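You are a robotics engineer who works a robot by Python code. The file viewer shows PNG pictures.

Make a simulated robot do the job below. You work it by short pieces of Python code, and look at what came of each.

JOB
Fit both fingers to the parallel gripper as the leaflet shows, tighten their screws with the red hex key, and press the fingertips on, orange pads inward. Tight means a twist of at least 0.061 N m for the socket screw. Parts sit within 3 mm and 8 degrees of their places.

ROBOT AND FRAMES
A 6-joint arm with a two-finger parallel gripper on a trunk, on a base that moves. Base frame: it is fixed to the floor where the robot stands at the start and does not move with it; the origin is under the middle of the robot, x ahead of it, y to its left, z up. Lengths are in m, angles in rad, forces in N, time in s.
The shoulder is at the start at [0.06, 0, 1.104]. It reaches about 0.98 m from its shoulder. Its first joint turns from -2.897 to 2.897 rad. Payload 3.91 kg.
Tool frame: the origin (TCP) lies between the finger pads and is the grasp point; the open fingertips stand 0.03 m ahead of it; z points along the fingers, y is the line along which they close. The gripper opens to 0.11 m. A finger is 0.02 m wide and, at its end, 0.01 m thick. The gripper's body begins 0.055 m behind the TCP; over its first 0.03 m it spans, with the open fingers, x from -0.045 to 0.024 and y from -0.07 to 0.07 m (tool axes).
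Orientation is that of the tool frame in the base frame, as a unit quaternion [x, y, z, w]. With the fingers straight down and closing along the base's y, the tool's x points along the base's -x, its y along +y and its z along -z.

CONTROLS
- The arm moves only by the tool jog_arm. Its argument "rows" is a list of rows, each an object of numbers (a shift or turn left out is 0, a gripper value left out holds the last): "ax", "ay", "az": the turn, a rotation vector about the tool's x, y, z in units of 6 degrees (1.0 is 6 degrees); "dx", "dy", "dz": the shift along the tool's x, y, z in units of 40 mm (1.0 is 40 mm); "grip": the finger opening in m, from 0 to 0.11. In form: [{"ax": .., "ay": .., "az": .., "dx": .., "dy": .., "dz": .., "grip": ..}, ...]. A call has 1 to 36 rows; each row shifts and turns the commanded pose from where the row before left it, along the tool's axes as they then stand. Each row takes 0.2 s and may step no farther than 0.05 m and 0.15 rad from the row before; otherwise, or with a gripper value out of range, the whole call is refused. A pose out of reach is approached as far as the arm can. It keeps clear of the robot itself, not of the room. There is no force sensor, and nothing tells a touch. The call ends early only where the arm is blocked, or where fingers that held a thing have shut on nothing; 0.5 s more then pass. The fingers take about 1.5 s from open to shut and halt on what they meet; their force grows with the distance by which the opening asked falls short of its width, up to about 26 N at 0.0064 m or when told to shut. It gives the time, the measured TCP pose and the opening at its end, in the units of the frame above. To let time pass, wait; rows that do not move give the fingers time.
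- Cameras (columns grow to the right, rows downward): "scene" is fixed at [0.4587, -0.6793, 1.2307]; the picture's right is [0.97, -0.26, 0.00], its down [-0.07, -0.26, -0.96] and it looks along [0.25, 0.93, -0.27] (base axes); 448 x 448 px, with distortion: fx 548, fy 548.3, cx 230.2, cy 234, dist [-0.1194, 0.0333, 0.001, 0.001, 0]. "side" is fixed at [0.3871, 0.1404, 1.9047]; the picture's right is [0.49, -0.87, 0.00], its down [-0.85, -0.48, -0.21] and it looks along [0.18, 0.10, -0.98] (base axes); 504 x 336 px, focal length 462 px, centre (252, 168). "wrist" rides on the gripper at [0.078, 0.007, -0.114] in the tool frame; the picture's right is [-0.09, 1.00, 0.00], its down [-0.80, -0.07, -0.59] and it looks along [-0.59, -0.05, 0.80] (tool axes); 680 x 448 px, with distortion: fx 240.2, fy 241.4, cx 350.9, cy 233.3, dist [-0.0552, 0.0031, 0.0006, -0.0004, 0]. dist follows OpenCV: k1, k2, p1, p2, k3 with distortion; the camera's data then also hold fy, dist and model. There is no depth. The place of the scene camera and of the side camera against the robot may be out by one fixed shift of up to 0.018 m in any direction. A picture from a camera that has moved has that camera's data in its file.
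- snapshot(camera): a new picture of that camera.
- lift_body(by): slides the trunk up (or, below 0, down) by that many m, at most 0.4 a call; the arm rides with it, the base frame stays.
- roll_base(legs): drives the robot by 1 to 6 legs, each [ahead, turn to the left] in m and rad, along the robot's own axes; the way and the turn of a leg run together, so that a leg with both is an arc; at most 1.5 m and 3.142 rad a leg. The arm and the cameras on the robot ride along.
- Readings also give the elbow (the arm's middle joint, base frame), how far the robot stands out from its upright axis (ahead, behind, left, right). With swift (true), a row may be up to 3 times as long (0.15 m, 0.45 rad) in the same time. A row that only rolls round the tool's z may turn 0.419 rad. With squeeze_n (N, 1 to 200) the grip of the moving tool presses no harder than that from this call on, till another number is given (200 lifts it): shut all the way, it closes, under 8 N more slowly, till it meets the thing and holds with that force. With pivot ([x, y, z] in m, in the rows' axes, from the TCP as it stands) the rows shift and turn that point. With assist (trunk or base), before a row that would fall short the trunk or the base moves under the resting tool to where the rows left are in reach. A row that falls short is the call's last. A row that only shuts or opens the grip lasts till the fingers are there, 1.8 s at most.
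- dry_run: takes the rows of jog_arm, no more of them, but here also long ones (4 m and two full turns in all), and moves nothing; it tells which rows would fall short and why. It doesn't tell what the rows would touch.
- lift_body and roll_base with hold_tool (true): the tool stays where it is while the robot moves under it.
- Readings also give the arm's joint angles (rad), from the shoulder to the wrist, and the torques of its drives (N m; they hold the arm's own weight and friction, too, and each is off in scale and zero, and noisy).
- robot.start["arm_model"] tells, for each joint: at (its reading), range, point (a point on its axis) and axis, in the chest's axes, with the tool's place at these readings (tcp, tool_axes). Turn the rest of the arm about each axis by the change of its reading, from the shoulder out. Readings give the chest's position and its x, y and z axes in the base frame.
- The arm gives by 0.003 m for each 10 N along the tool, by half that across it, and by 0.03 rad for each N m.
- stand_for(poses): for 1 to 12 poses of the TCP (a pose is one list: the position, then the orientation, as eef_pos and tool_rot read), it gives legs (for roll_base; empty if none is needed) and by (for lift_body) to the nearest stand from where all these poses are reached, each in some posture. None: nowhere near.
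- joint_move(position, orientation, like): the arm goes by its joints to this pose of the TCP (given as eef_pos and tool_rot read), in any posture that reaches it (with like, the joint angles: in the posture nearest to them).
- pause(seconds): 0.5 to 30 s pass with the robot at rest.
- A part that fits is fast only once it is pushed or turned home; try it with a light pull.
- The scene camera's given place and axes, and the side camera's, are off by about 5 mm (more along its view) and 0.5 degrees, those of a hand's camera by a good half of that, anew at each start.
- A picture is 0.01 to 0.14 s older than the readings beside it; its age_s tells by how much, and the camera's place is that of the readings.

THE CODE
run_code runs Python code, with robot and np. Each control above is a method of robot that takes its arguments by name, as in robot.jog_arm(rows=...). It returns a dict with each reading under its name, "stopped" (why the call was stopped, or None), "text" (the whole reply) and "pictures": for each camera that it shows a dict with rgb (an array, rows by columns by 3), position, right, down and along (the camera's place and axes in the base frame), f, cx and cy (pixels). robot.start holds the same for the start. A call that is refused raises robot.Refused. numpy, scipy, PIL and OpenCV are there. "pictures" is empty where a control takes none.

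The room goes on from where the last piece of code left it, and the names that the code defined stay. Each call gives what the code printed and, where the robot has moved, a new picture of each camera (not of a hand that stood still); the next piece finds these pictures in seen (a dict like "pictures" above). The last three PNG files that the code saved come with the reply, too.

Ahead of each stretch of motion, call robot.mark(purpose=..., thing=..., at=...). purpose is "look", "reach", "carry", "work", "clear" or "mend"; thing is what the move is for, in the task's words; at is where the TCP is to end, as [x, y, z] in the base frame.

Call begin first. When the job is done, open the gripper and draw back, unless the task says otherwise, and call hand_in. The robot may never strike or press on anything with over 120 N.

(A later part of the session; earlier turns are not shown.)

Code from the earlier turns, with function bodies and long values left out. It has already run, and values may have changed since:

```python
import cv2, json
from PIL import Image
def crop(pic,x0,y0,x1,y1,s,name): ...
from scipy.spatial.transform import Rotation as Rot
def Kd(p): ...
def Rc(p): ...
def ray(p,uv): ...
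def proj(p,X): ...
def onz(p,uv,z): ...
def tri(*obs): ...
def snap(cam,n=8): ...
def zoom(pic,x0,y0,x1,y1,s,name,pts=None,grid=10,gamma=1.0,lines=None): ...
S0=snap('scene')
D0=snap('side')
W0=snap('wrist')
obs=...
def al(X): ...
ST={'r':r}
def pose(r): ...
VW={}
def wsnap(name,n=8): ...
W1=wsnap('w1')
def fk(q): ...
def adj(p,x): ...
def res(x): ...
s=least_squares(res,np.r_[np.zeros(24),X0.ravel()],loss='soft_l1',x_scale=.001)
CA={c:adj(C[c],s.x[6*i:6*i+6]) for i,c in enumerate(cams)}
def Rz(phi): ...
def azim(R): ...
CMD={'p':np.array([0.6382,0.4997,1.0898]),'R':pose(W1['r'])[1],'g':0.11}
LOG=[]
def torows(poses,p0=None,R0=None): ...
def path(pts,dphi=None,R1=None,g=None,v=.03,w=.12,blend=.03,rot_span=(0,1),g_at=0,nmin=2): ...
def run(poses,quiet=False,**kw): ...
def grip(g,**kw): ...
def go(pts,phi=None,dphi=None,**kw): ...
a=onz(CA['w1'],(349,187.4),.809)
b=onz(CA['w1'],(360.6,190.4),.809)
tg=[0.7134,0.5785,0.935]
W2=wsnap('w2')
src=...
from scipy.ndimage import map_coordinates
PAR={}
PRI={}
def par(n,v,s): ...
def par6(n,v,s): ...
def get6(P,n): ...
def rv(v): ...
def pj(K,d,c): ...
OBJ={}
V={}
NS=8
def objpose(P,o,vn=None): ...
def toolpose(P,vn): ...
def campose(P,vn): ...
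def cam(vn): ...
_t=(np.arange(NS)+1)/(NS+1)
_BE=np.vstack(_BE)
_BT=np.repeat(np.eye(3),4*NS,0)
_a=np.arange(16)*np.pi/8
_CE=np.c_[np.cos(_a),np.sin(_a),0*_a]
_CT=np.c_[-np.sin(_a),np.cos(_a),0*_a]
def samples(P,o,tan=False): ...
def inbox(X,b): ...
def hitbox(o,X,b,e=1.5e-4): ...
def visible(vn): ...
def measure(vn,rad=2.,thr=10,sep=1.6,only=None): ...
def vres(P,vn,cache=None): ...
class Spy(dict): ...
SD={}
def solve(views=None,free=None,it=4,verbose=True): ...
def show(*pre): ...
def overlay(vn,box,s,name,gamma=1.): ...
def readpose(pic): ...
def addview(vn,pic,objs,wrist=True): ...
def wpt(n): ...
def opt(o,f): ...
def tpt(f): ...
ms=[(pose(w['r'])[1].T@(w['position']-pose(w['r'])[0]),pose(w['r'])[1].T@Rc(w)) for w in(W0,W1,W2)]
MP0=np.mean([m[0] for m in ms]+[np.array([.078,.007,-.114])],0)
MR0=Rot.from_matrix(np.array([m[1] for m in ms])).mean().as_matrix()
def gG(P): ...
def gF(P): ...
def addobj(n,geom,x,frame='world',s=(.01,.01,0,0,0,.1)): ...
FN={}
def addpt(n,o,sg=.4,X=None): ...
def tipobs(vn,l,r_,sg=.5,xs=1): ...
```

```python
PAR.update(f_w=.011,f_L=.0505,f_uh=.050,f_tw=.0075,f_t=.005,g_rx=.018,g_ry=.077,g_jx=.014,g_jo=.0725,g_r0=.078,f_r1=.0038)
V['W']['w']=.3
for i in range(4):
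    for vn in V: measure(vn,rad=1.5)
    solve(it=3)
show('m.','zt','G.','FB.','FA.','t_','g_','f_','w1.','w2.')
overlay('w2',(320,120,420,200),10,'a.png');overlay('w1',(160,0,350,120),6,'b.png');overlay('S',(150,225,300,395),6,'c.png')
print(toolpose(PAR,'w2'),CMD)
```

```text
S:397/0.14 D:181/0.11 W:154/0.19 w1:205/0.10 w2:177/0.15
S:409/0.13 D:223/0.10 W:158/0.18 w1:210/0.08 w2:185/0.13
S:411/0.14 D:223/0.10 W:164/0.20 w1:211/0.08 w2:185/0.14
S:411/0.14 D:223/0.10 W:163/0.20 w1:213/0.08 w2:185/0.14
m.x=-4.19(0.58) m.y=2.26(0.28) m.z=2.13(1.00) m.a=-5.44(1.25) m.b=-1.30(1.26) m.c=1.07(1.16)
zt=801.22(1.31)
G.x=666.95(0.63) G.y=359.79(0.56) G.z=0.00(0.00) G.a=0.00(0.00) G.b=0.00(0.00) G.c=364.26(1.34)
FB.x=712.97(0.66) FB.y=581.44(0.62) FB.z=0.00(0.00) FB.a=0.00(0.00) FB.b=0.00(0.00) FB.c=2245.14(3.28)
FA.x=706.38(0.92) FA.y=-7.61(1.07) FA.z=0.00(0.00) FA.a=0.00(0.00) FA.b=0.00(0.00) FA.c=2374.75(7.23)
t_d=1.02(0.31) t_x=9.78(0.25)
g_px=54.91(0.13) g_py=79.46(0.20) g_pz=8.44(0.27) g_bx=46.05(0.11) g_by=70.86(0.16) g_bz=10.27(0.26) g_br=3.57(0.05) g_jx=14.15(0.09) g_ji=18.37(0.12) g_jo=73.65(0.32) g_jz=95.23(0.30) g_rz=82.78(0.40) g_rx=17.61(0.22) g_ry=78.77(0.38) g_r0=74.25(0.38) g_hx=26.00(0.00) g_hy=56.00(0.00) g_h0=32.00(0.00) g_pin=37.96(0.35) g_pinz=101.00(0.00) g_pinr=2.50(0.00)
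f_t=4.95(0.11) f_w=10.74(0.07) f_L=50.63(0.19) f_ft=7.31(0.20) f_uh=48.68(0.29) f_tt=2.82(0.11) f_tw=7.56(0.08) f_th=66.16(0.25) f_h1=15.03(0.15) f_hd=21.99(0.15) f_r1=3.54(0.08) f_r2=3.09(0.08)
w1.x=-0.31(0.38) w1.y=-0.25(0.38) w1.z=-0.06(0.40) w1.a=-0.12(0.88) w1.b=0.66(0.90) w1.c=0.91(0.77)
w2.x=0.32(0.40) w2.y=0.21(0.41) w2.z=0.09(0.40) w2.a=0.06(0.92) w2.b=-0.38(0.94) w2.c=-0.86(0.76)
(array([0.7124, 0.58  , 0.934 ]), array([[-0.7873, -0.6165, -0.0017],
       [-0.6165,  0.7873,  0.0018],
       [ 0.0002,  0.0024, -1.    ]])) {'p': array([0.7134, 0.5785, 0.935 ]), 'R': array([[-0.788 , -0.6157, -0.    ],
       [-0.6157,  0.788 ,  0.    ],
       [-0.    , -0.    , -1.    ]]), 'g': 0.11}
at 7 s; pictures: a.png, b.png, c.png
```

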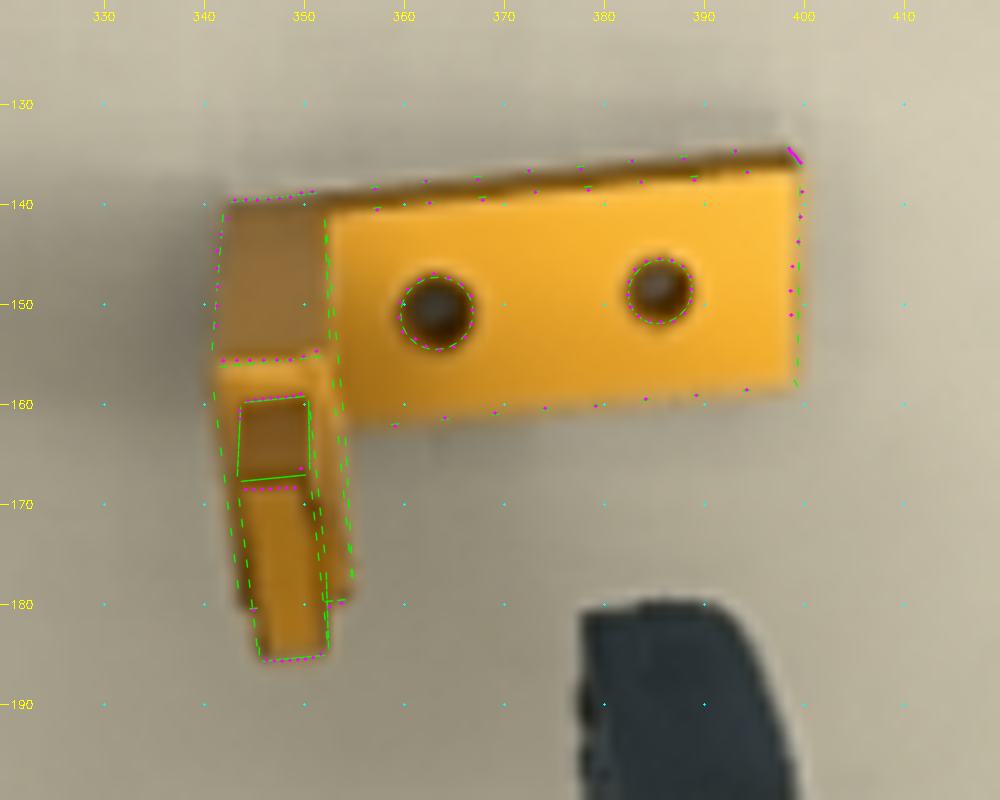

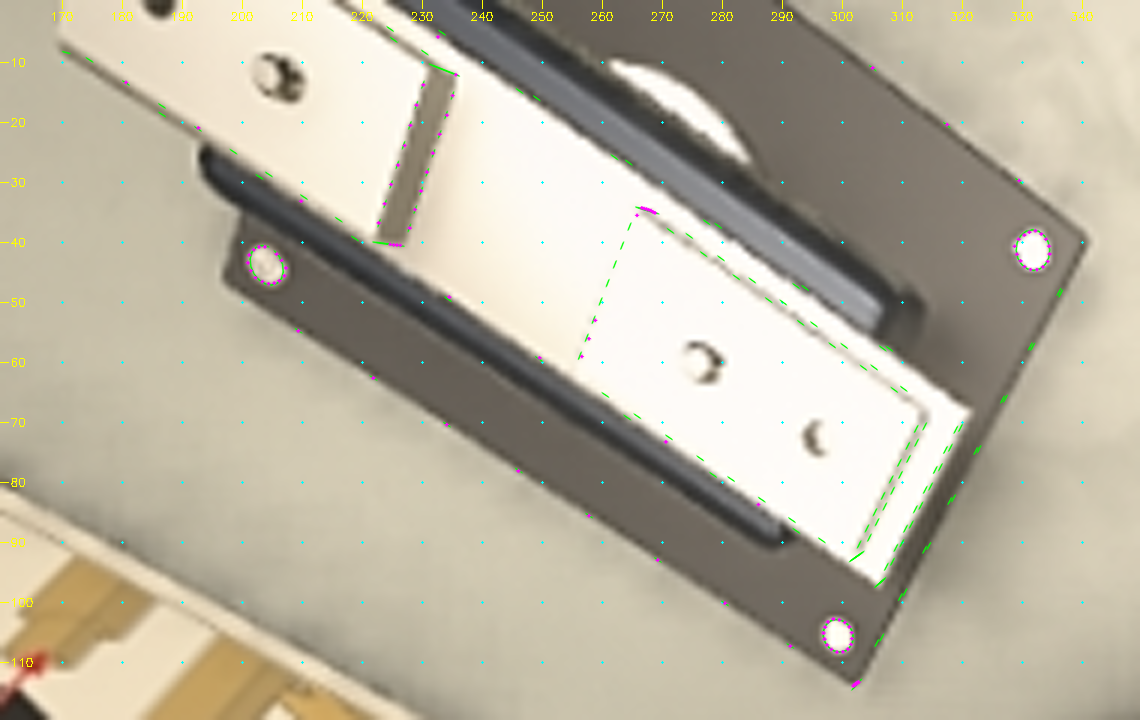

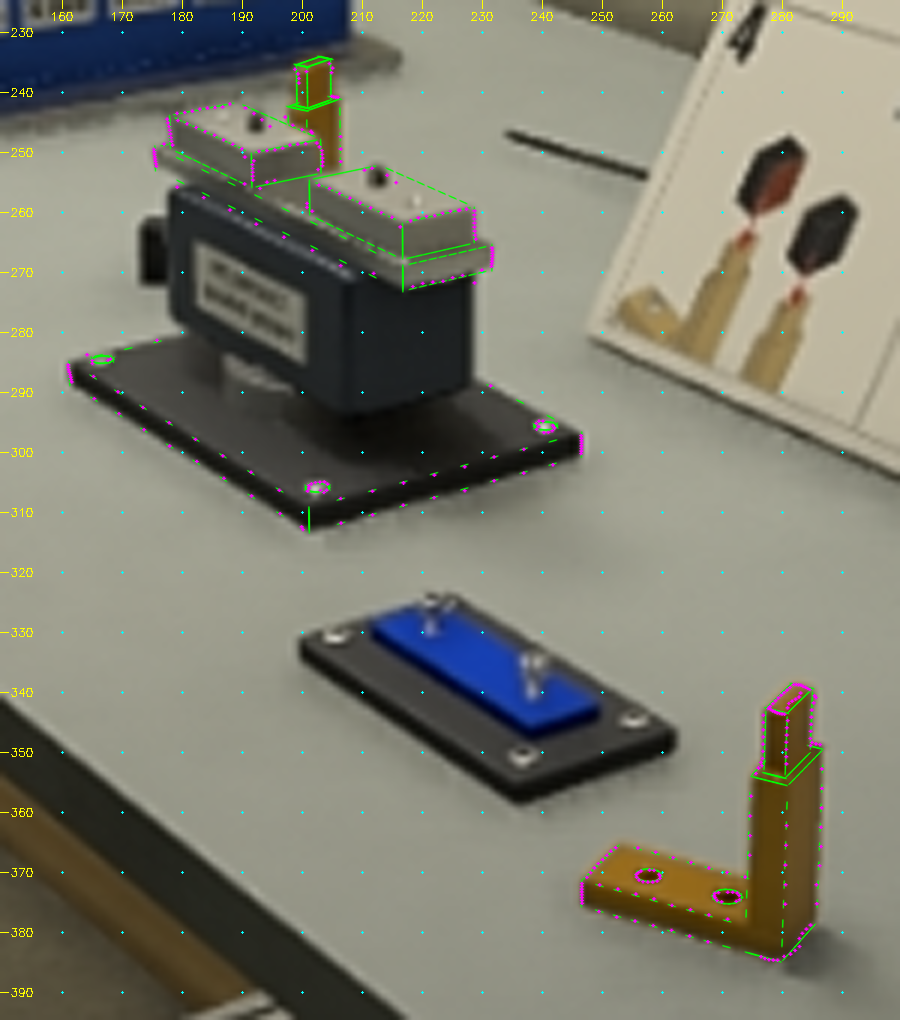

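```python
def sync(vn,rot=0.):
    p,R=toolpose(PAR,vn);e=Rot.from_matrix(R@CMD['R'].T).as_rotvec()
    print('sync mm',((p-CMD['p'])*1e3).round(2),'mrad',(e*1e3).round(1));CMD['p']=p.copy();CMD['R']=rv(e*rot)@CMD['R']
def look(vn,objs,rads=(3,2,1.5),free=None,**kw):
    addview(vn,wsnap(vn),objs);V[vn].update(kw);V[vn]['cmd']=(CMD['p'].copy(),CMD['R'].copy())
    for rad in rads:
        measure(vn,rad=rad);solve([vn],free=[vn+'.']+(free or []),it=4,verbose=rad==rads[-1])
sync('w2',.5)
p,R=objpose(PAR,'FB');tg=p+[0,0,.057]
robot.mark(purpose="reach",thing="finger",at=tg.tolist())
go([tg],phi=np.degrees(PAR['FB.c'])+90,g=.026,v=.025)
look('w3',['FB'],rads=(3,2,1.5))
p3,R3=toolpose(PAR,'w3');print(R3.T@(p-p3))
overlay('w3',(310,130,440,230),8,'a.png')
```

```text
sync mm [-1.02  1.48 -1.03] mrad [1.8 1.7 1.1]
t 9.0 stop None cmd [0.713  0.5814 0.8582] err mm [ 1.8 -0.9  0.1] rot mrad [0.6 4.4 2.7] open 0.0255 
  q [0.504, 0.801, 0.0, 1.773, 0.005, 0.569, -0.143] tq [-0.85, -22.17, 1.94, -6.47, -0.01, 0.11, 0.23] chest [0.2161, 0.2508, 1.1044]
w3:108/0.24
[0.0004 0.0016 0.0579]
at 9 s; pictures: scene, wrist, side, a.png
```

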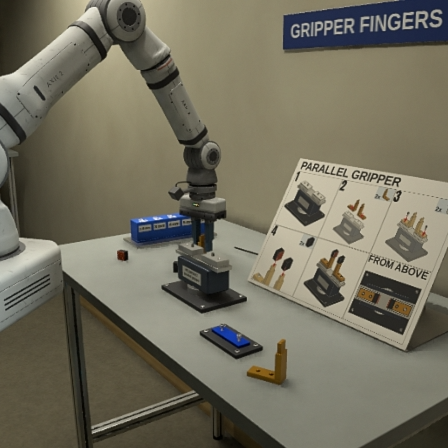

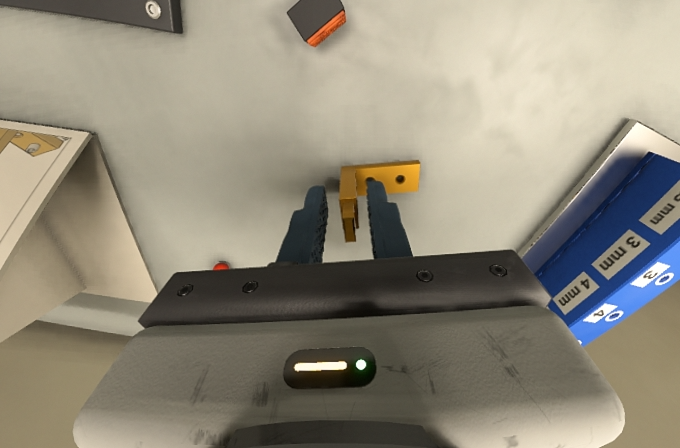

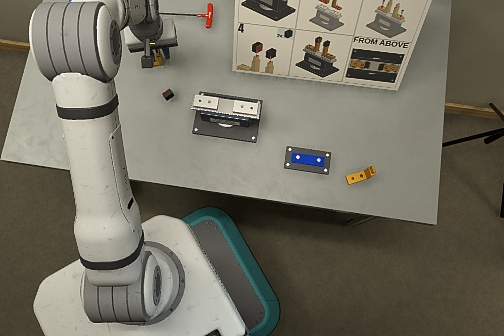

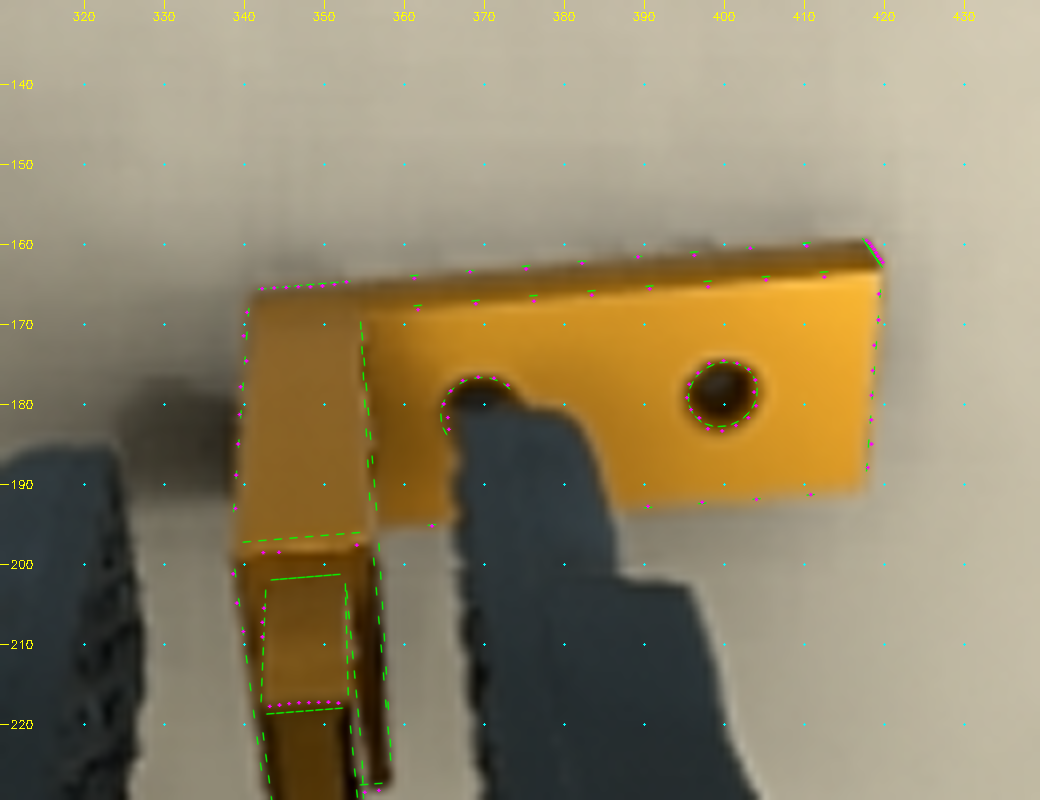

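```python
sync('w3',.5)
q=CMD['p']+CMD['R']@np.array([.0004,.0016,0]);Rg=Rz(np.degrees(PAR['FB.c'])+90)
run([(q,Rg,None),(q,Rg,0.)])
addobj('FB2',gF,get6(PAR,'FB'),s=(.002,.002,.0002,.01,.01,.03))
look('w4',['FB2','G'],free=['FB2.'])
p,R=objpose(PAR,'FB2');p4,R4=toolpose(PAR,'w4');print(R4.T@(p-p4),R4.T@R,p4-CMD['p']);show('FB2.')
overlay('w4',(310,130,440,250),8,'a.png')
```

```text
sync mm [ 1.51 -0.97  0.91] mrad [-0.8  3.8  1. ]
t 9.9 stop None cmd [0.7132 0.5815 0.8591] err mm [ 1.7 -2.  -1. ] rot mrad [0.6 4.4 2.7] open 0.0091 
  q [0.503, 0.801, 0.0, 1.775, 0.003, 0.567, -0.141] tq [-1.0, -22.37, 1.91, -6.38, -0.02, 0.14, 0.26] chest [0.2161, 0.2508, 1.1043]
w4:139/0.26
[-0.0001  0.0003  0.0574] [[ 0.004   0.9999  0.0109]
 [ 1.     -0.0039 -0.0051]
 [-0.005   0.0109 -0.9999]] [ 0.0005 -0.0009 -0.0006]
FB2.x=713.35(0.17) FB2.y=580.86(0.29) FB2.z=-0.04(0.19) FB2.a=11.60(1.96) FB2.b=-2.72(2.88) FB2.c=2249.08(3.15)
at 10 s; pictures: scene, wrist, side, a.png
```

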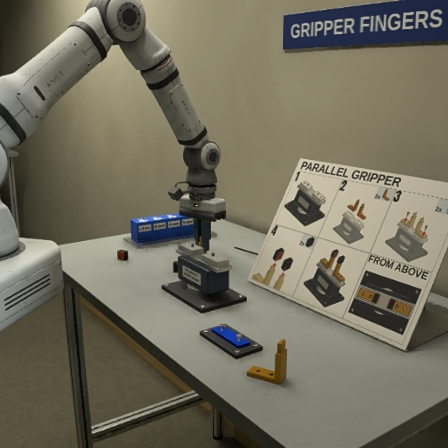

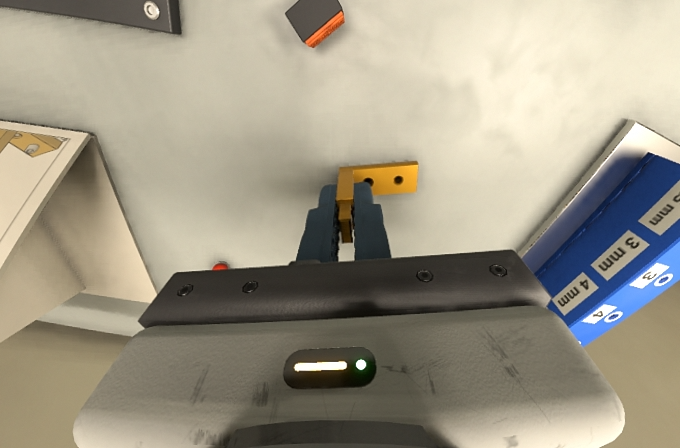

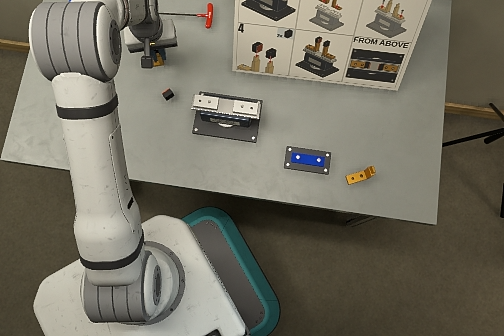

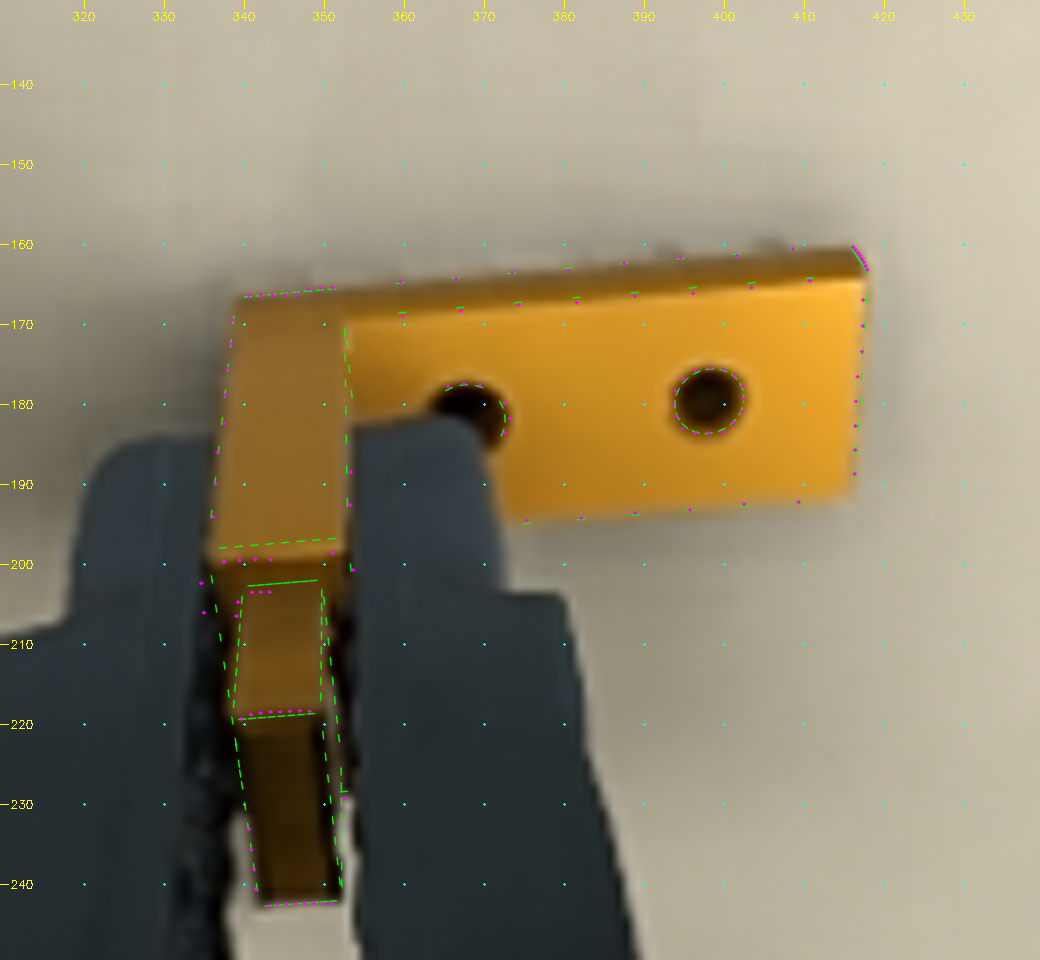

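```python
def hold(new,old,vn,s=(.001,.001,.0005,.02,.02,.02)):
    p,R=objpose(PAR,old,vn);tp,tR=toolpose(PAR,vn);Rr=tR.T@R@np.diag([1.,-1,-1])
    c=np.arctan2(Rr[1,0]-Rr[0,1],Rr[0,0]+Rr[1,1]);ab=Rot.from_matrix(Rr@rv([0,0,-c])).as_rotvec()
    addobj(new,OBJ[old]['geom'],[*(tR.T@(p-tp)),ab[0],ab[1],c],frame='tool',s=s)
def toolfor(o,pw,Rw):
    x=get6(PAR,o);Rr=rv([x[3],x[4],0])@rv([0,0,x[5]])@np.diag([1.,-1,-1]);R=Rw@Rr.T;return pw-R@x[:3],R
def Gpt(x,y,z): p,R=objpose(PAR,'G');return p+R@np.array([x,y,z])
hold('FBh','FB2','w4');sync('w4',.5)
pw=Gpt(0,PAR['g_pin']-PAR['f_h1'],PAR['g_jz']);Rw=rv([0,0,PAR['G.c']+np.pi/2])
tp,tR=toolfor('FBh',pw,Rw);print(tp,tR)
robot.mark(purpose="carry",thing="finger",at=tp.tolist())
go([CMD['p']+[0,0,.125],tp+[0,0,.04],tp+[0,0,.015]],phi=np.degrees(PAR['G.c'])+180,blend=.06,rot_span=(.1,.9))
look('w5',['G','FBh'],free=['FBh.'])
overlay('w5',(200,90,480,260),4,'a.png');show('FBh.','w5.')
```

```text
sync mm [ 0.48 -0.93 -0.59] mrad [ 0.8  2.6 -0. ]
[0.6593 0.3814 0.9538] [[-0.9357 -0.3526 -0.0084]
 [-0.3525  0.9358 -0.0086]
 [ 0.0109 -0.0051 -0.9999]]
t 13.1 stop None cmd [0.6593 0.3814 0.9688] err mm [-2.4  0.7  0.1] rot mrad [-3.2 -4.7 -0.1] open 0.009 
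  q [0.845, 0.379, 0.0, 2.18, -0.009, 0.579, -0.162] tq [-0.98, -15.71, 1.68, -6.31, -0.07, 0.15, 0.34] chest [0.2162, 0.2508, 1.1044]
w5:304/0.25
FBh.x=-0.13(0.16) FBh.y=0.47(0.09) FBh.z=58.17(0.33) FBh.a=-10.27(2.51) FBh.b=6.61(2.46) FBh.c=1572.36(3.00)
w5.x=-0.02(0.10) w5.y=0.41(0.09) w5.z=-0.43(0.15) w5.a=0.20(0.73) w5.b=1.45(0.74) w5.c=-0.41(0.56)
at 13 s; pictures: scene, wrist, side, a.png
```

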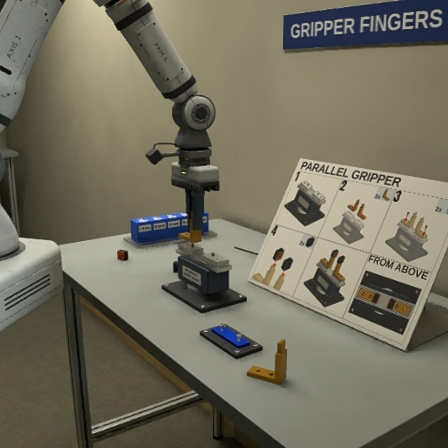

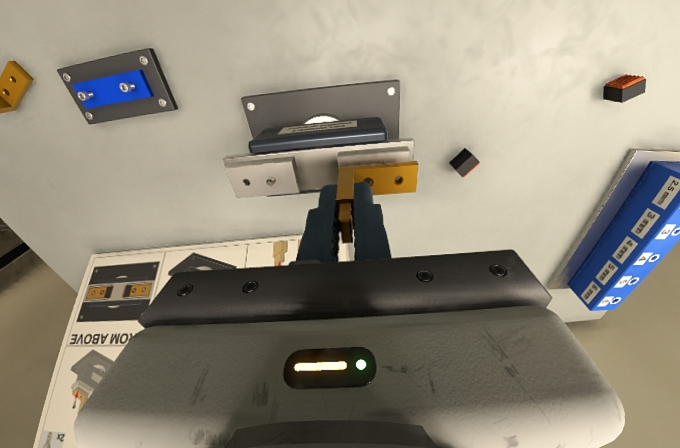

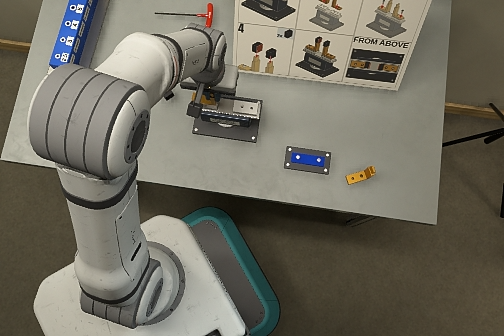

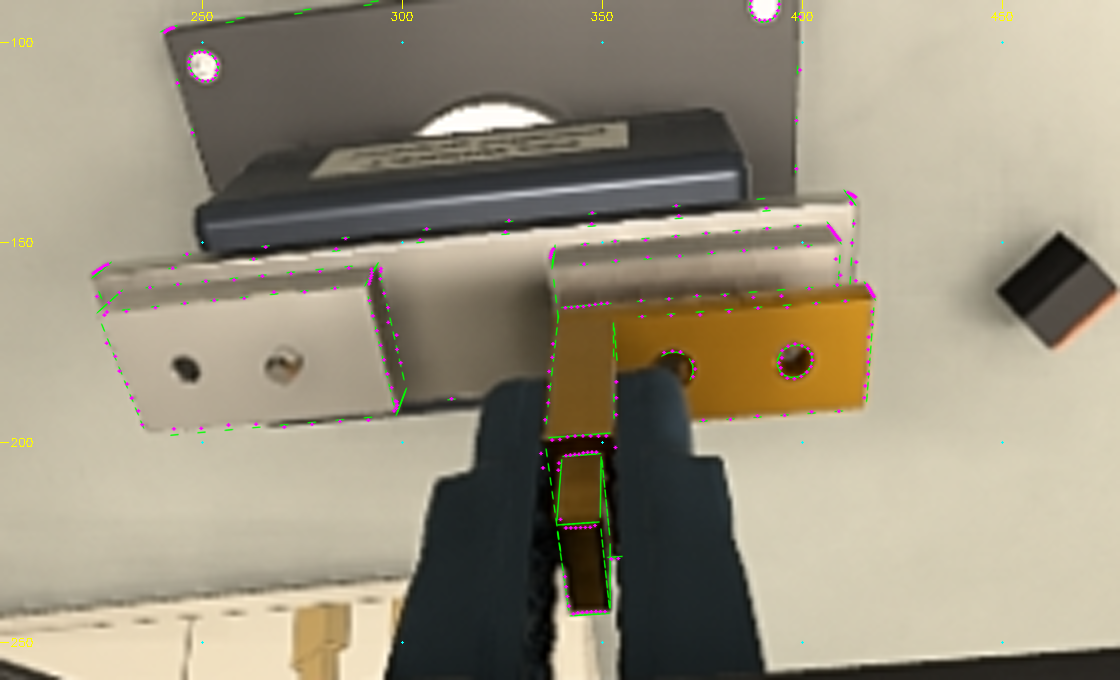

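```python
w=VW['w5'];zoom(w,220,150,305,200,12,'a.png');zoom(w,0,40,185,130,6,'b.png');zoom(w,60,250,170,360,8,'c.png')
```

```text
at 13 s; pictures: a.png, b.png, c.png
```

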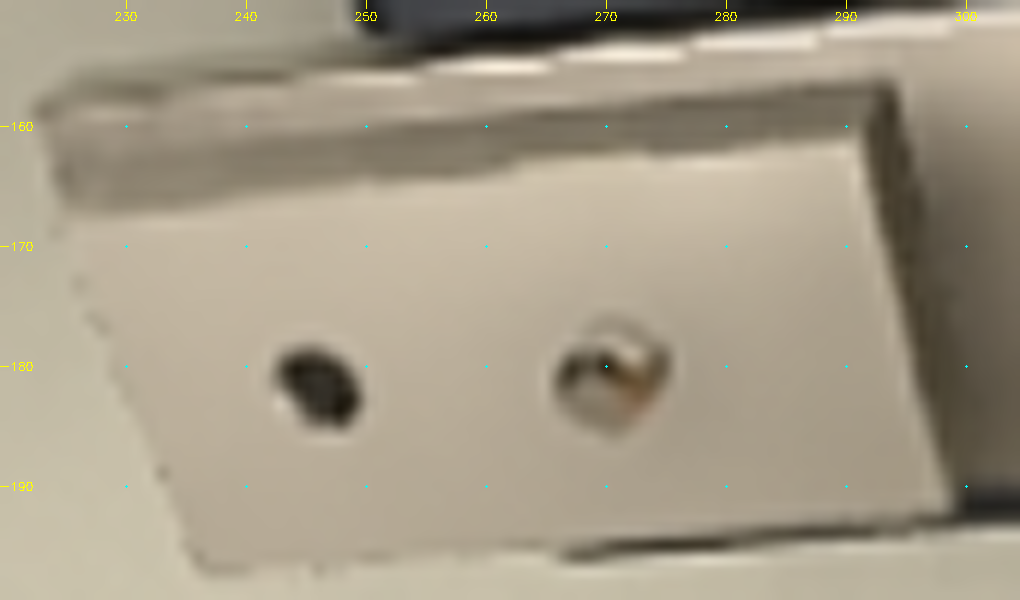

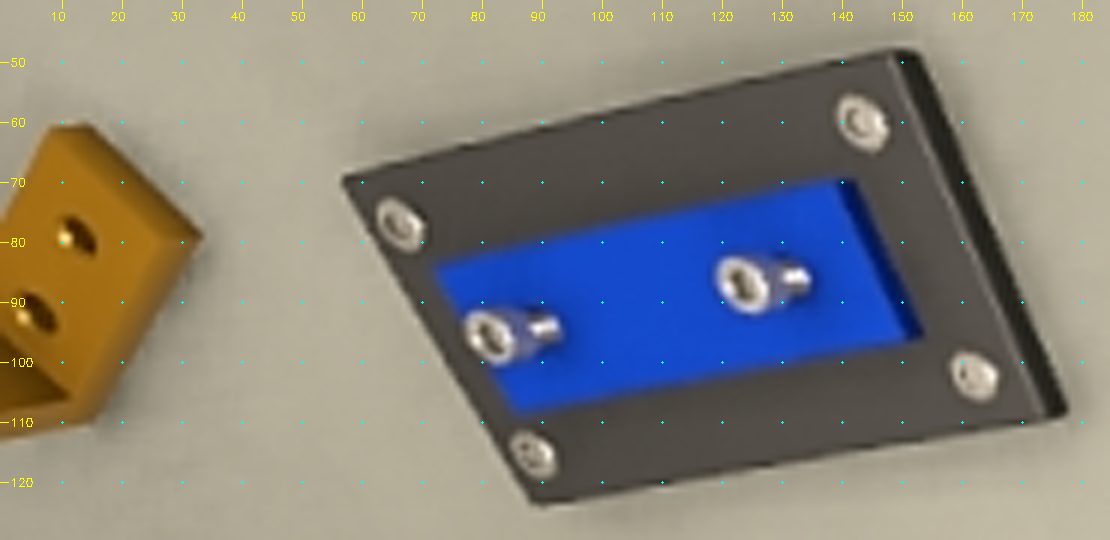

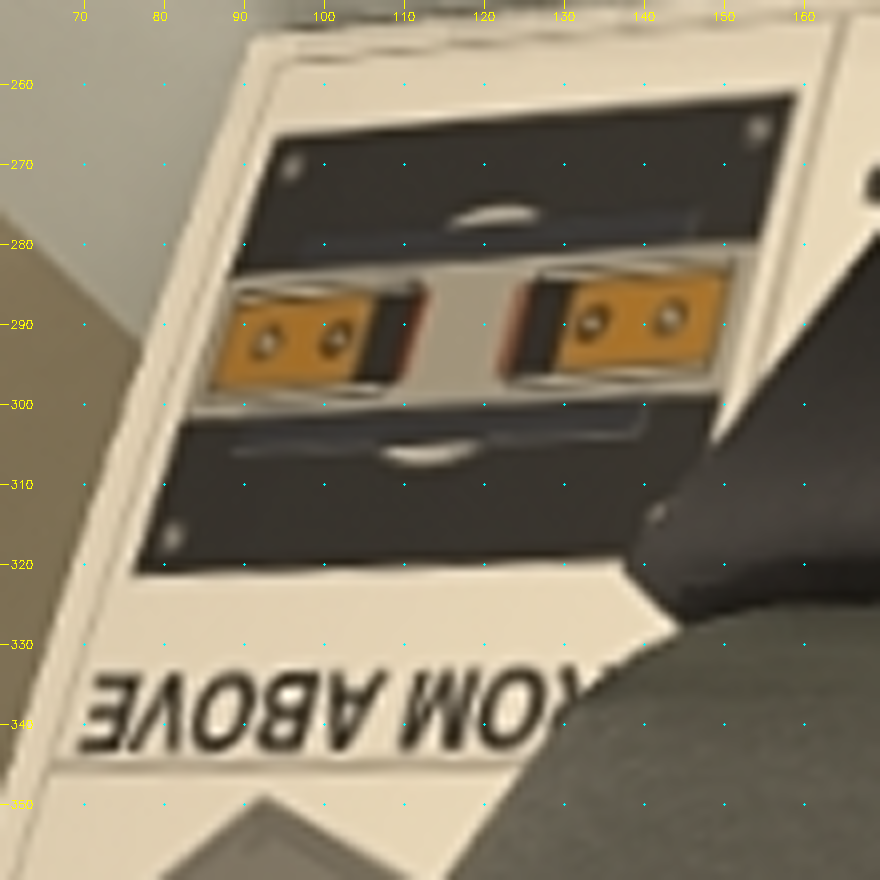

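```python
for k,v in dict(px=.027,py=.054,pz=.007,bx=.019,by=.046,bz=.009,ux=.012,uy=.040,uz=.012).items(): par('y_'+k,v,.003)
def gY(P):
    g=lambda k:P['y_'+k]
    return [[-g('px'),g('px'),-g('py'),g('py'),0,g('pz')],[-g('ux'),g('ux'),-g('uy'),g('uy'),g('pz'),g('uz')]],[[i*g('bx'),j*g('by'),g('bz'),P['g_br']] for i in(1,-1) for j in(1,-1)],[[-.005,.005,j*.025-.005,j*.025+.005,.012,.028] for j in(1,-1)]
c=np.mean([FN[n](PAR,None) for n in('spFL','spFR','spBL','spBR')],0)
addobj('Y',gY,[c[0],c[1],0,0,0,PAR['G.c']])
for n,uv in dict(spFL=(143.4,60),spFR=(66.4,77),spBL=(162.1,102.3),spBR=(88.4,115.3),scr1=(123.4,87),scr2=(81.2,95.7),holeR=(246,181.8),pinR=(270.4,181),fAo=(12.6,79),fAi=(5.7,92)).items(): addpt(n,{'w5':uv})
for vn in('S','D','W','w5'): V[vn]['objs'].append('Y')
V['w5']['objs'].append('FA');V['w3']['objs'].append('G')
solve(it=3)
for rad in(3,2,1.5,1.5):
    for vn in V: measure(vn,rad=rad if vn=='w5' else min(rad,2),only=['Y']) if rad>1.5 else measure(vn,rad=rad)
    solve(it=2)
show('m.','zt','G.','Y.','FBh.','FA.','t_','g_','f_','y_','w5.','scr')
def rel(o,vn,base='G'):
    p,R=objpose(PAR,o,vn);gp,gR=objpose(PAR,base,vn);return gR.T@(p-gp),gR.T@R
p,R=rel('FBh','w5');print(p+R@[PAR['f_h1'],0,0],p+R@[PAR['f_h1']+PAR['f_hd'],0,0],R)
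overlay('w5',(0,40,185,130),6,'a.png');overlay('w5',(215,130,430,250),5,'b.png')
```

```text
S:411/0.15 D:223/0.10 W:163/0.18 w1:213/0.11 w2:185/0.14 w3:108/0.16 w4:139/0.17 w5:324/0.19
S:538/0.15 D:287/0.11 W:258/0.19 w1:213/0.12 w2:185/0.14 w3:108/0.16 w4:139/0.17 w5:483/0.18
S:541/0.15 D:291/0.11 W:268/0.19 w1:213/0.12 w2:185/0.14 w3:108/0.16 w4:139/0.17 w5:496/0.17
S:540/0.16 D:292/0.11 W:270/0.20 w1:215/0.11 w2:186/0.13 w3:138/0.17 w4:138/0.16 w5:574/0.17
S:540/0.15 D:302/0.11 W:270/0.20 w1:214/0.11 w2:186/0.13 w3:136/0.19 w4:143/0.16 w5:579/0.18
m.x=-4.12(0.38) m.y=2.50(0.20) m.z=1.35(0.55) m.a=-4.54(0.76) m.b=0.20(0.94) m.c=1.74(0.96)
zt=800.99(0.61)
G.x=666.88(0.40) G.y=359.22(0.34) G.z=0.00(0.00) G.a=0.00(0.00) G.b=0.00(0.00) G.c=364.99(1.03)
Y.x=666.93(0.53) Y.y=134.64(0.49) Y.z=0.00(0.00) Y.a=0.00(0.00) Y.b=0.00(0.00) Y.c=362.75(1.36)
FBh.x=0.17(0.33) FBh.y=0.35(0.20) FBh.z=57.56(0.45) FBh.a=-6.26(3.18) FBh.b=0.24(2.76) FBh.c=1576.53(3.34)
FA.x=706.85(0.64) FA.y=-7.25(0.66) FA.z=0.00(0.00) FA.a=0.00(0.00) FA.b=0.00(0.00) FA.c=2378.12(3.18)
t_d=1.21(0.22) t_x=9.77(0.25)
g_px=54.84(0.09) g_py=79.55(0.14) g_pz=9.08(0.19) g_bx=46.07(0.08) g_by=71.02(0.10) g_bz=10.85(0.17) g_br=3.69(0.03) g_jx=14.00(0.06) g_ji=18.20(0.07) g_jo=73.87(0.15) g_jz=95.74(0.20) g_rz=83.54(0.25) g_rx=17.74(0.09) g_ry=79.29(0.17) g_r0=75.24(0.28) g_hx=26.00(0.00) g_hy=56.00(0.00) g_h0=32.00(0.00) g_pin=38.08(0.21) g_pinz=101.00(0.00) g_pinr=2.50(0.00)
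f_t=5.09(0.05) f_w=10.68(0.04) f_L=50.90(0.11) f_ft=7.20(0.10) f_uh=49.88(0.16) f_tt=2.92(0.07) f_tw=7.91(0.04) f_th=65.79(0.16) f_h1=15.23(0.10) f_hd=21.94(0.09) f_r1=3.58(0.05) f_r2=3.17(0.04)
y_px=27.78(0.07) y_py=54.54(0.12) y_pz=7.32(0.14) y_bx=19.01(0.07) y_by=45.97(0.10) y_bz=8.92(0.13) y_ux=11.95(0.06) y_uy=39.73(0.13) y_uz=13.25(0.16)
w5.x=0.06(0.27) w5.y=0.21(0.28) w5.z=-0.28(0.30) w5.a=-0.71(0.77) w5.b=0.30(0.88) w5.c=0.19(0.64)
scr1.x=657.93(0.64) scr1.y=158.05(0.80) scr1.z=825.14(1.00) scr2.x=675.65(0.68) scr2.y=111.79(0.88) scr2.z=825.60(0.95)
[-0.0003  0.0402  0.1098] [-0.0002  0.0621  0.1098] [[ 0.0063 -1.     -0.0016]
 [ 1.      0.0063 -0.0005]
 [ 0.0005 -0.0016  1.    ]]
at 13 s; pictures: a.png, b.png
```

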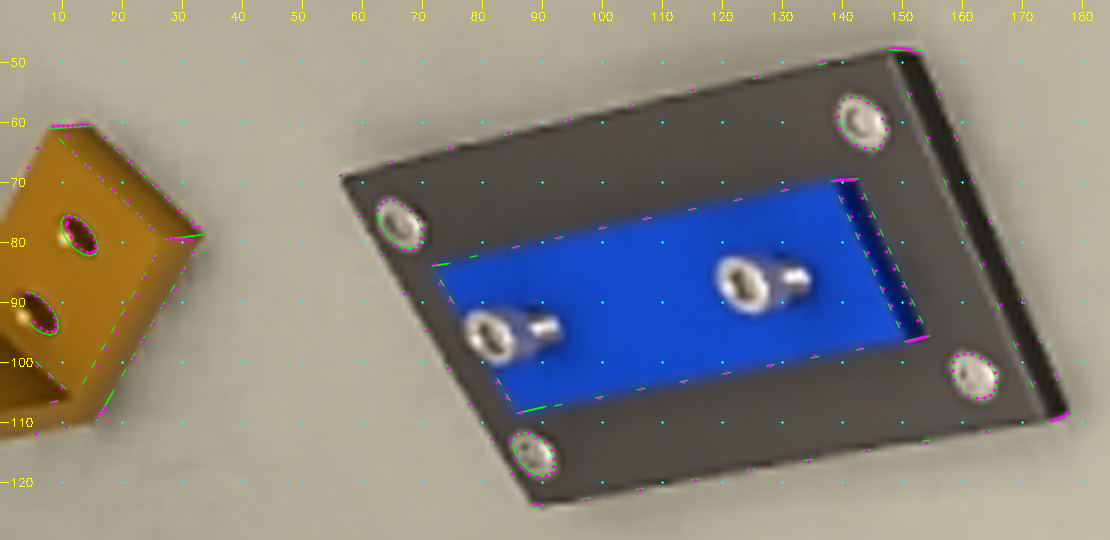

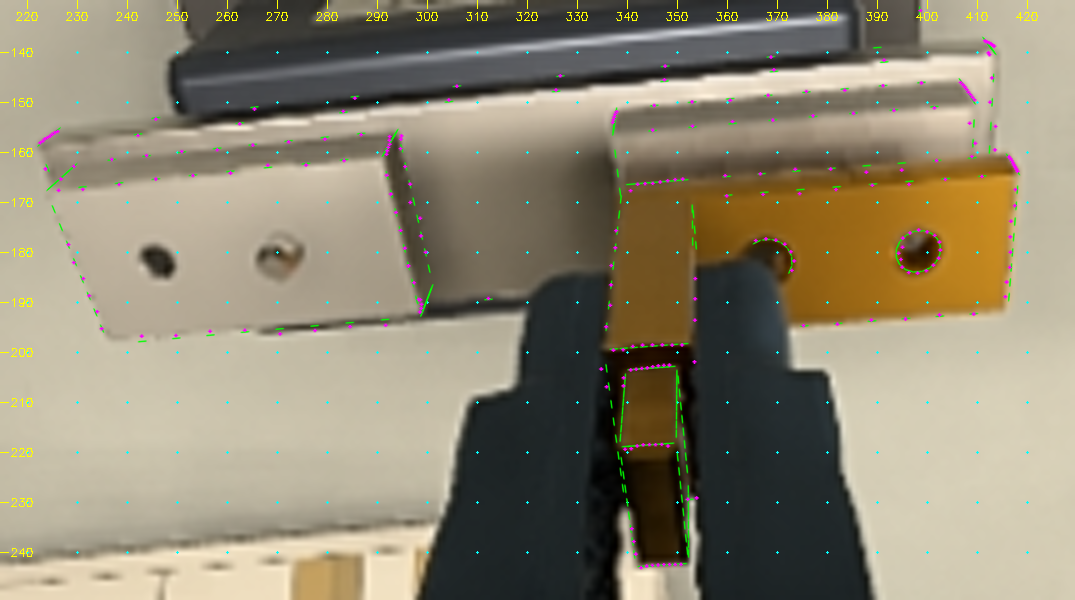

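```python
def aim(o,vn,pl,yaw,base='G',k=1.):
    """command that brings held object o to local pose (pl,yaw) in base, relative to view vn"""
    gp,gR=objpose(PAR,base,vn);tp,tR=toolfor(o,gp+gR@np.array(pl),gR@rv([0,0,yaw]));p,R=toolpose(PAR,vn)
    cp,cR=V[vn]['cmd'];return cp+tp-p,rv(k*Rot.from_matrix(tR@R.T).as_rotvec())@cR
yF=PAR['g_pin']-PAR['f_h1']
tp,tR=aim('FBh','w5',[0,yF,PAR['g_jz']+.007],np.pi/2)
go([tp],R1=tR)
look('w6',['G','FBh','Y'])
p,R=rel('FBh','w6');print(p+R@[PAR['f_h1'],0,0],p+R@[PAR['f_h1']+PAR['f_hd'],0,0],R)
```

```text
t 13.8 stop None cmd [0.6605 0.3796 0.9618] err mm [-1.1  0.9 -0.5] rot mrad [-2.2 -5.9 -6.4] open 0.009 
  q [0.848, 0.394, 0.0, 2.182, -0.007, 0.562, -0.168] tq [-0.53, -15.87, 1.75, -6.11, -0.04, 0.13, 0.22] chest [0.2162, 0.2508, 1.1043]
w6:472/0.19
[0.0003 0.0383 0.1029] [0.0005 0.0602 0.103 ] [[ 0.0058 -1.     -0.0017]
 [ 1.      0.0058 -0.0007]
 [ 0.0007 -0.0017  1.    ]]
at 14 s; pictures: scene, wrist, side
```

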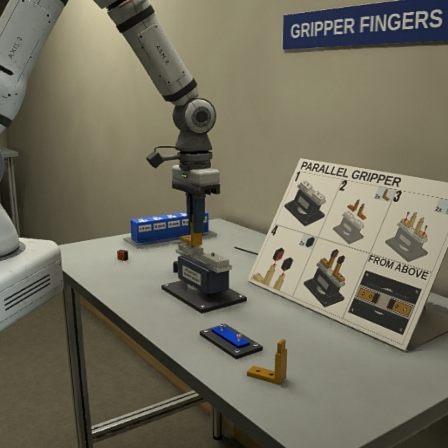

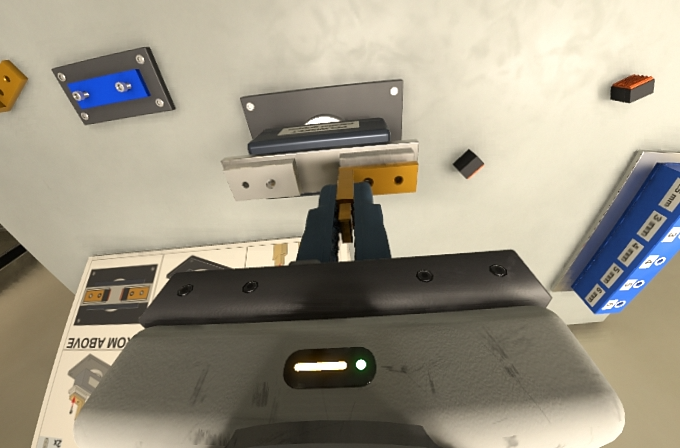

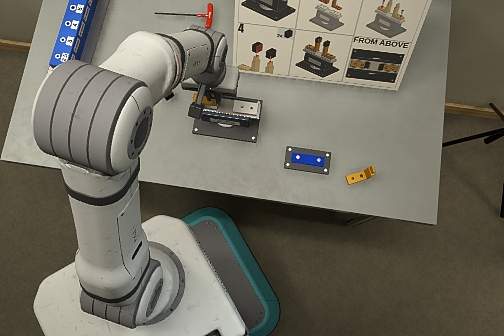

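```python
tp,tR=aim('FBh','w6',[0,yF,PAR['g_jz']-.002],np.pi/2,k=.5)
robot.mark(purpose="work",thing="finger",at=tp.tolist())
go([tp],R1=tR,v=.004)
hold('FBh2','FBh','w6',s=(.001,.001,.001,.02,.02,.02))
look('w7',['G','FBh2','Y'],free=['FBh2.']);show('FBh2.')
p,R=rel('FBh2','w7');print(p+R@[PAR['f_h1'],0,0],p+R@[PAR['f_h1']+PAR['f_hd'],0,0],R)
overlay('w7',(300,130,430,250),8,'b.png');zoom(snap('scene'),160,205,240,280,12,'a.png')
```

```text
t 14.8 stop None cmd [0.6604 0.3795 0.9526] err mm [-1.5  1.8  3.2] rot mrad [ 0.1 -4.3 -1.4] open 0.009 
  q [0.85, 0.412, 0.0, 2.182, -0.003, 0.545, -0.18] tq [-1.13, -14.29, 1.89, -4.76, 0.08, 0.09, 0.2] chest [0.2157, 0.2507, 1.1044]
w7:469/0.17
FBh2.x=-0.02(0.16) FBh2.y=0.46(0.09) FBh2.z=57.42(0.35) FBh2.a=-8.66(2.65) FBh2.b=-4.23(2.29) FBh2.c=1568.91(3.07)
[0.     0.0382 0.0959] [-0.0002  0.0601  0.096 ] [[-0.0101 -0.9999 -0.0049]
 [ 0.9999 -0.0101 -0.0054]
 [ 0.0054 -0.0049  1.    ]]
at 15 s; pictures: scene, wrist, side, b.png, a.png
```

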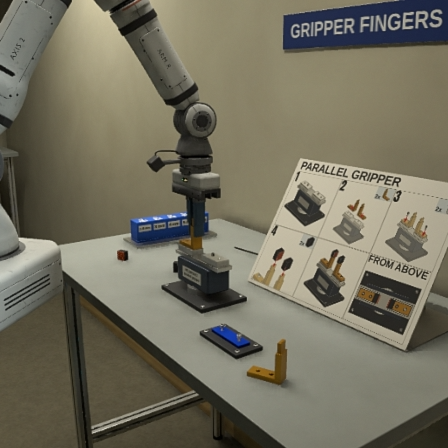

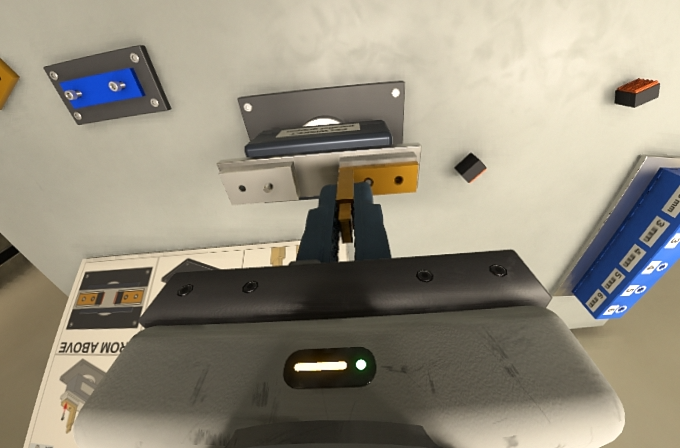

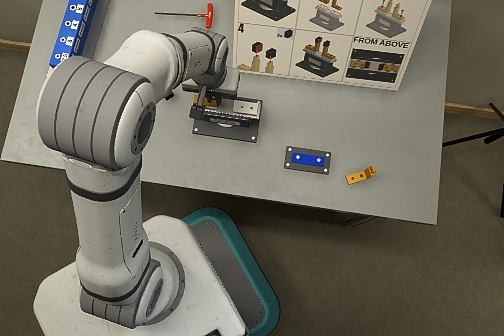

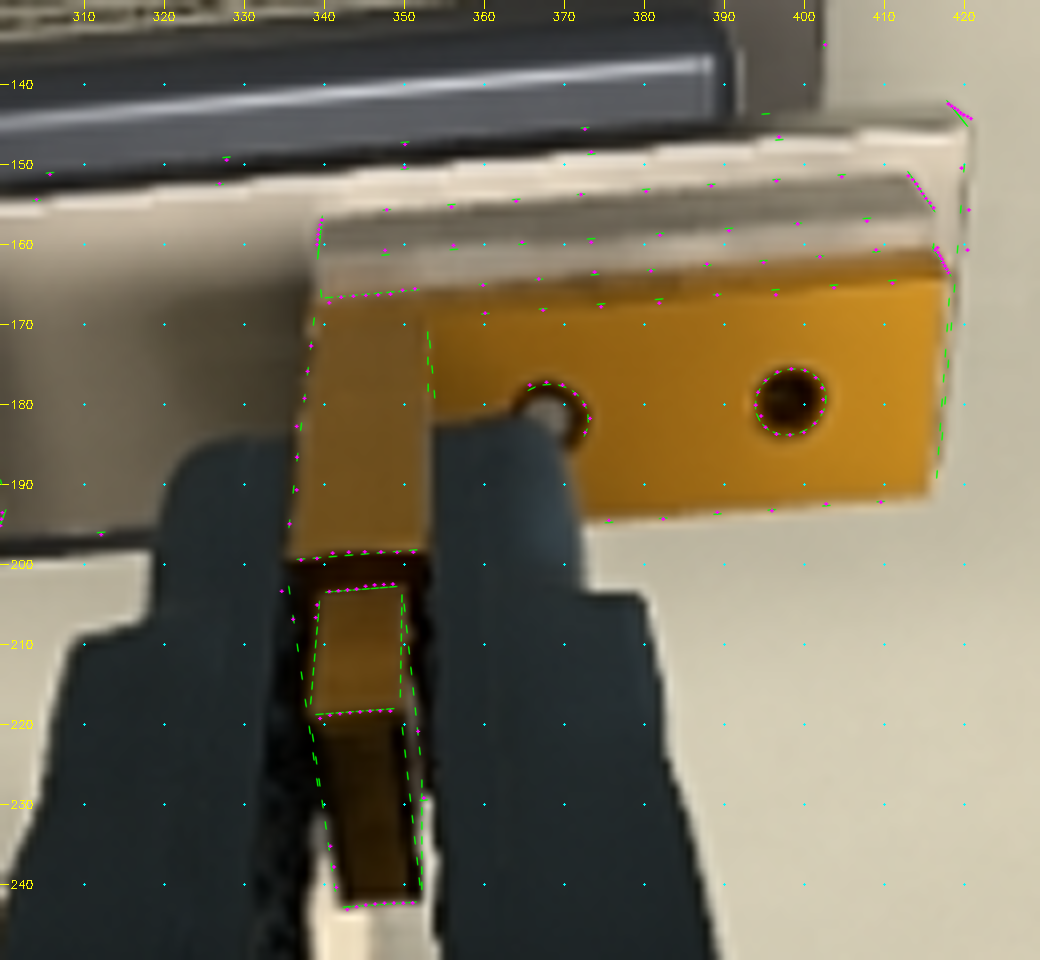

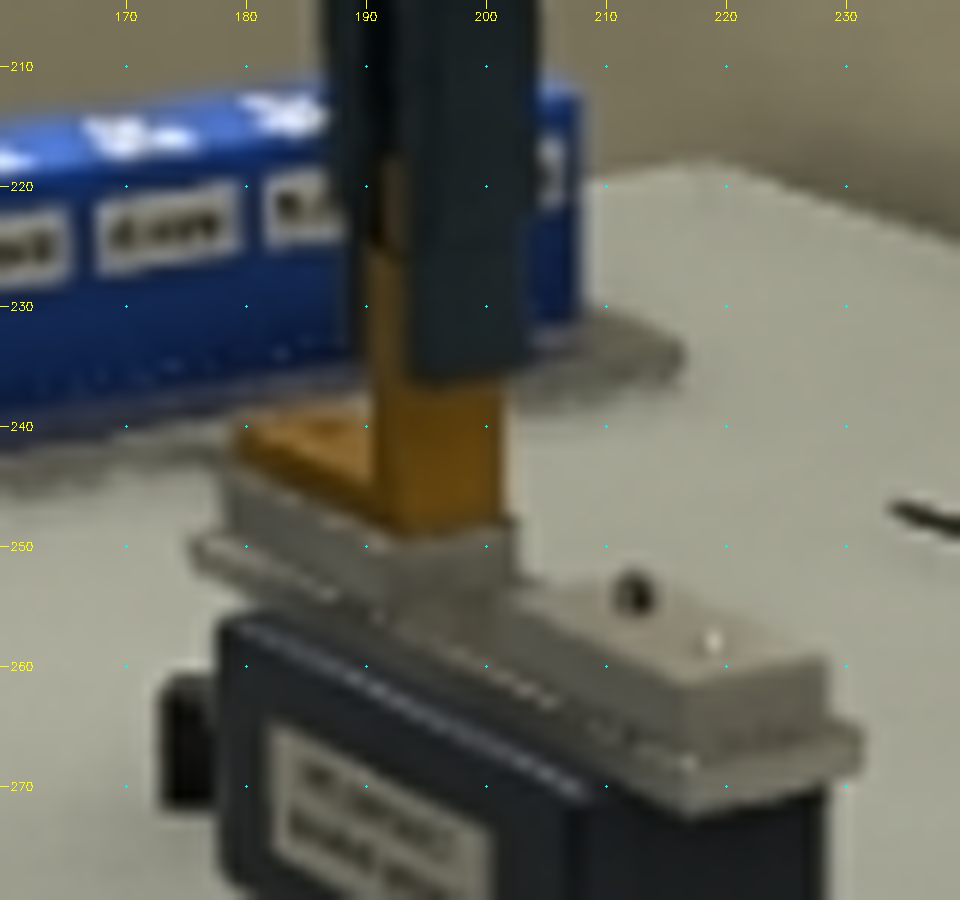

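```python
robot.mark(purpose="clear",thing="finger",at=(CMD['p']+[0,0,.065]).tolist())
run([(CMD['p']+[0,0,.0015],CMD['R'],None),(CMD['p']+[0,0,.0015],CMD['R'],.026)],quiet=True)
addobj('FL',gF,[0,yF,PAR['g_jz'],0,0,np.pi/2],frame='G',s=(.001,.001,.0003,0,0,.03))
pA,RA=objpose(PAR,'FA')
robot.mark(purpose="reach",thing="finger",at=(pA+[0,0,.057]).tolist())
go([CMD['p']+[0,0,.085],np.r_[pA[:2]*.8+CMD['p'][:2]*.2,1.0],pA+[0,0,.115]],phi=np.degrees(PAR['FA.c'])-90,blend=.04,rot_span=(.12,.97),w=.145,v=.04)
look('w8',['G','FA','Y','FL'],free=['FA.','FL.'],rads=(4,3,2,1.5))
overlay('w8',(0,0,680,280),2,'a.png');overlay('w8',(270,125,400,215),8,'b.png');show('FA.','w8.','FL.')
```

```text
t 20.8 stop None cmd [ 0.7069 -0.0073  0.916 ] err mm [-1.6  0.6  1.7] rot mrad [-2.1 -5.3  2.7] open 0.0258 
  q [1.632, 0.703, 0.0, 1.749, 0.0, 0.684, 1.742] tq [-0.49, -20.89, 1.93, -7.18, 0.06, 0.26, 0.26] chest [0.2161, 0.2506, 1.1044]
w8:297/0.20
FA.x=706.78(0.12) FA.y=-7.30(0.11) FA.z=0.00(0.00) FA.a=0.00(0.00) FA.b=0.00(0.00) FA.c=2376.96(2.68)
w8.x=-1.97(0.15) w8.y=-0.66(0.10) w8.z=-0.38(0.22) w8.a=-0.64(0.83) w8.b=0.75(0.87) w8.c=-1.25(0.64)
FL.x=0.00(0.00) FL.y=22.85(0.00) FL.z=95.74(0.00) FL.a=0.00(0.00) FL.b=0.00(0.00) FL.c=1570.80(0.00)
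at 21 s; pictures: scene, wrist, side, a.png, b.png
```

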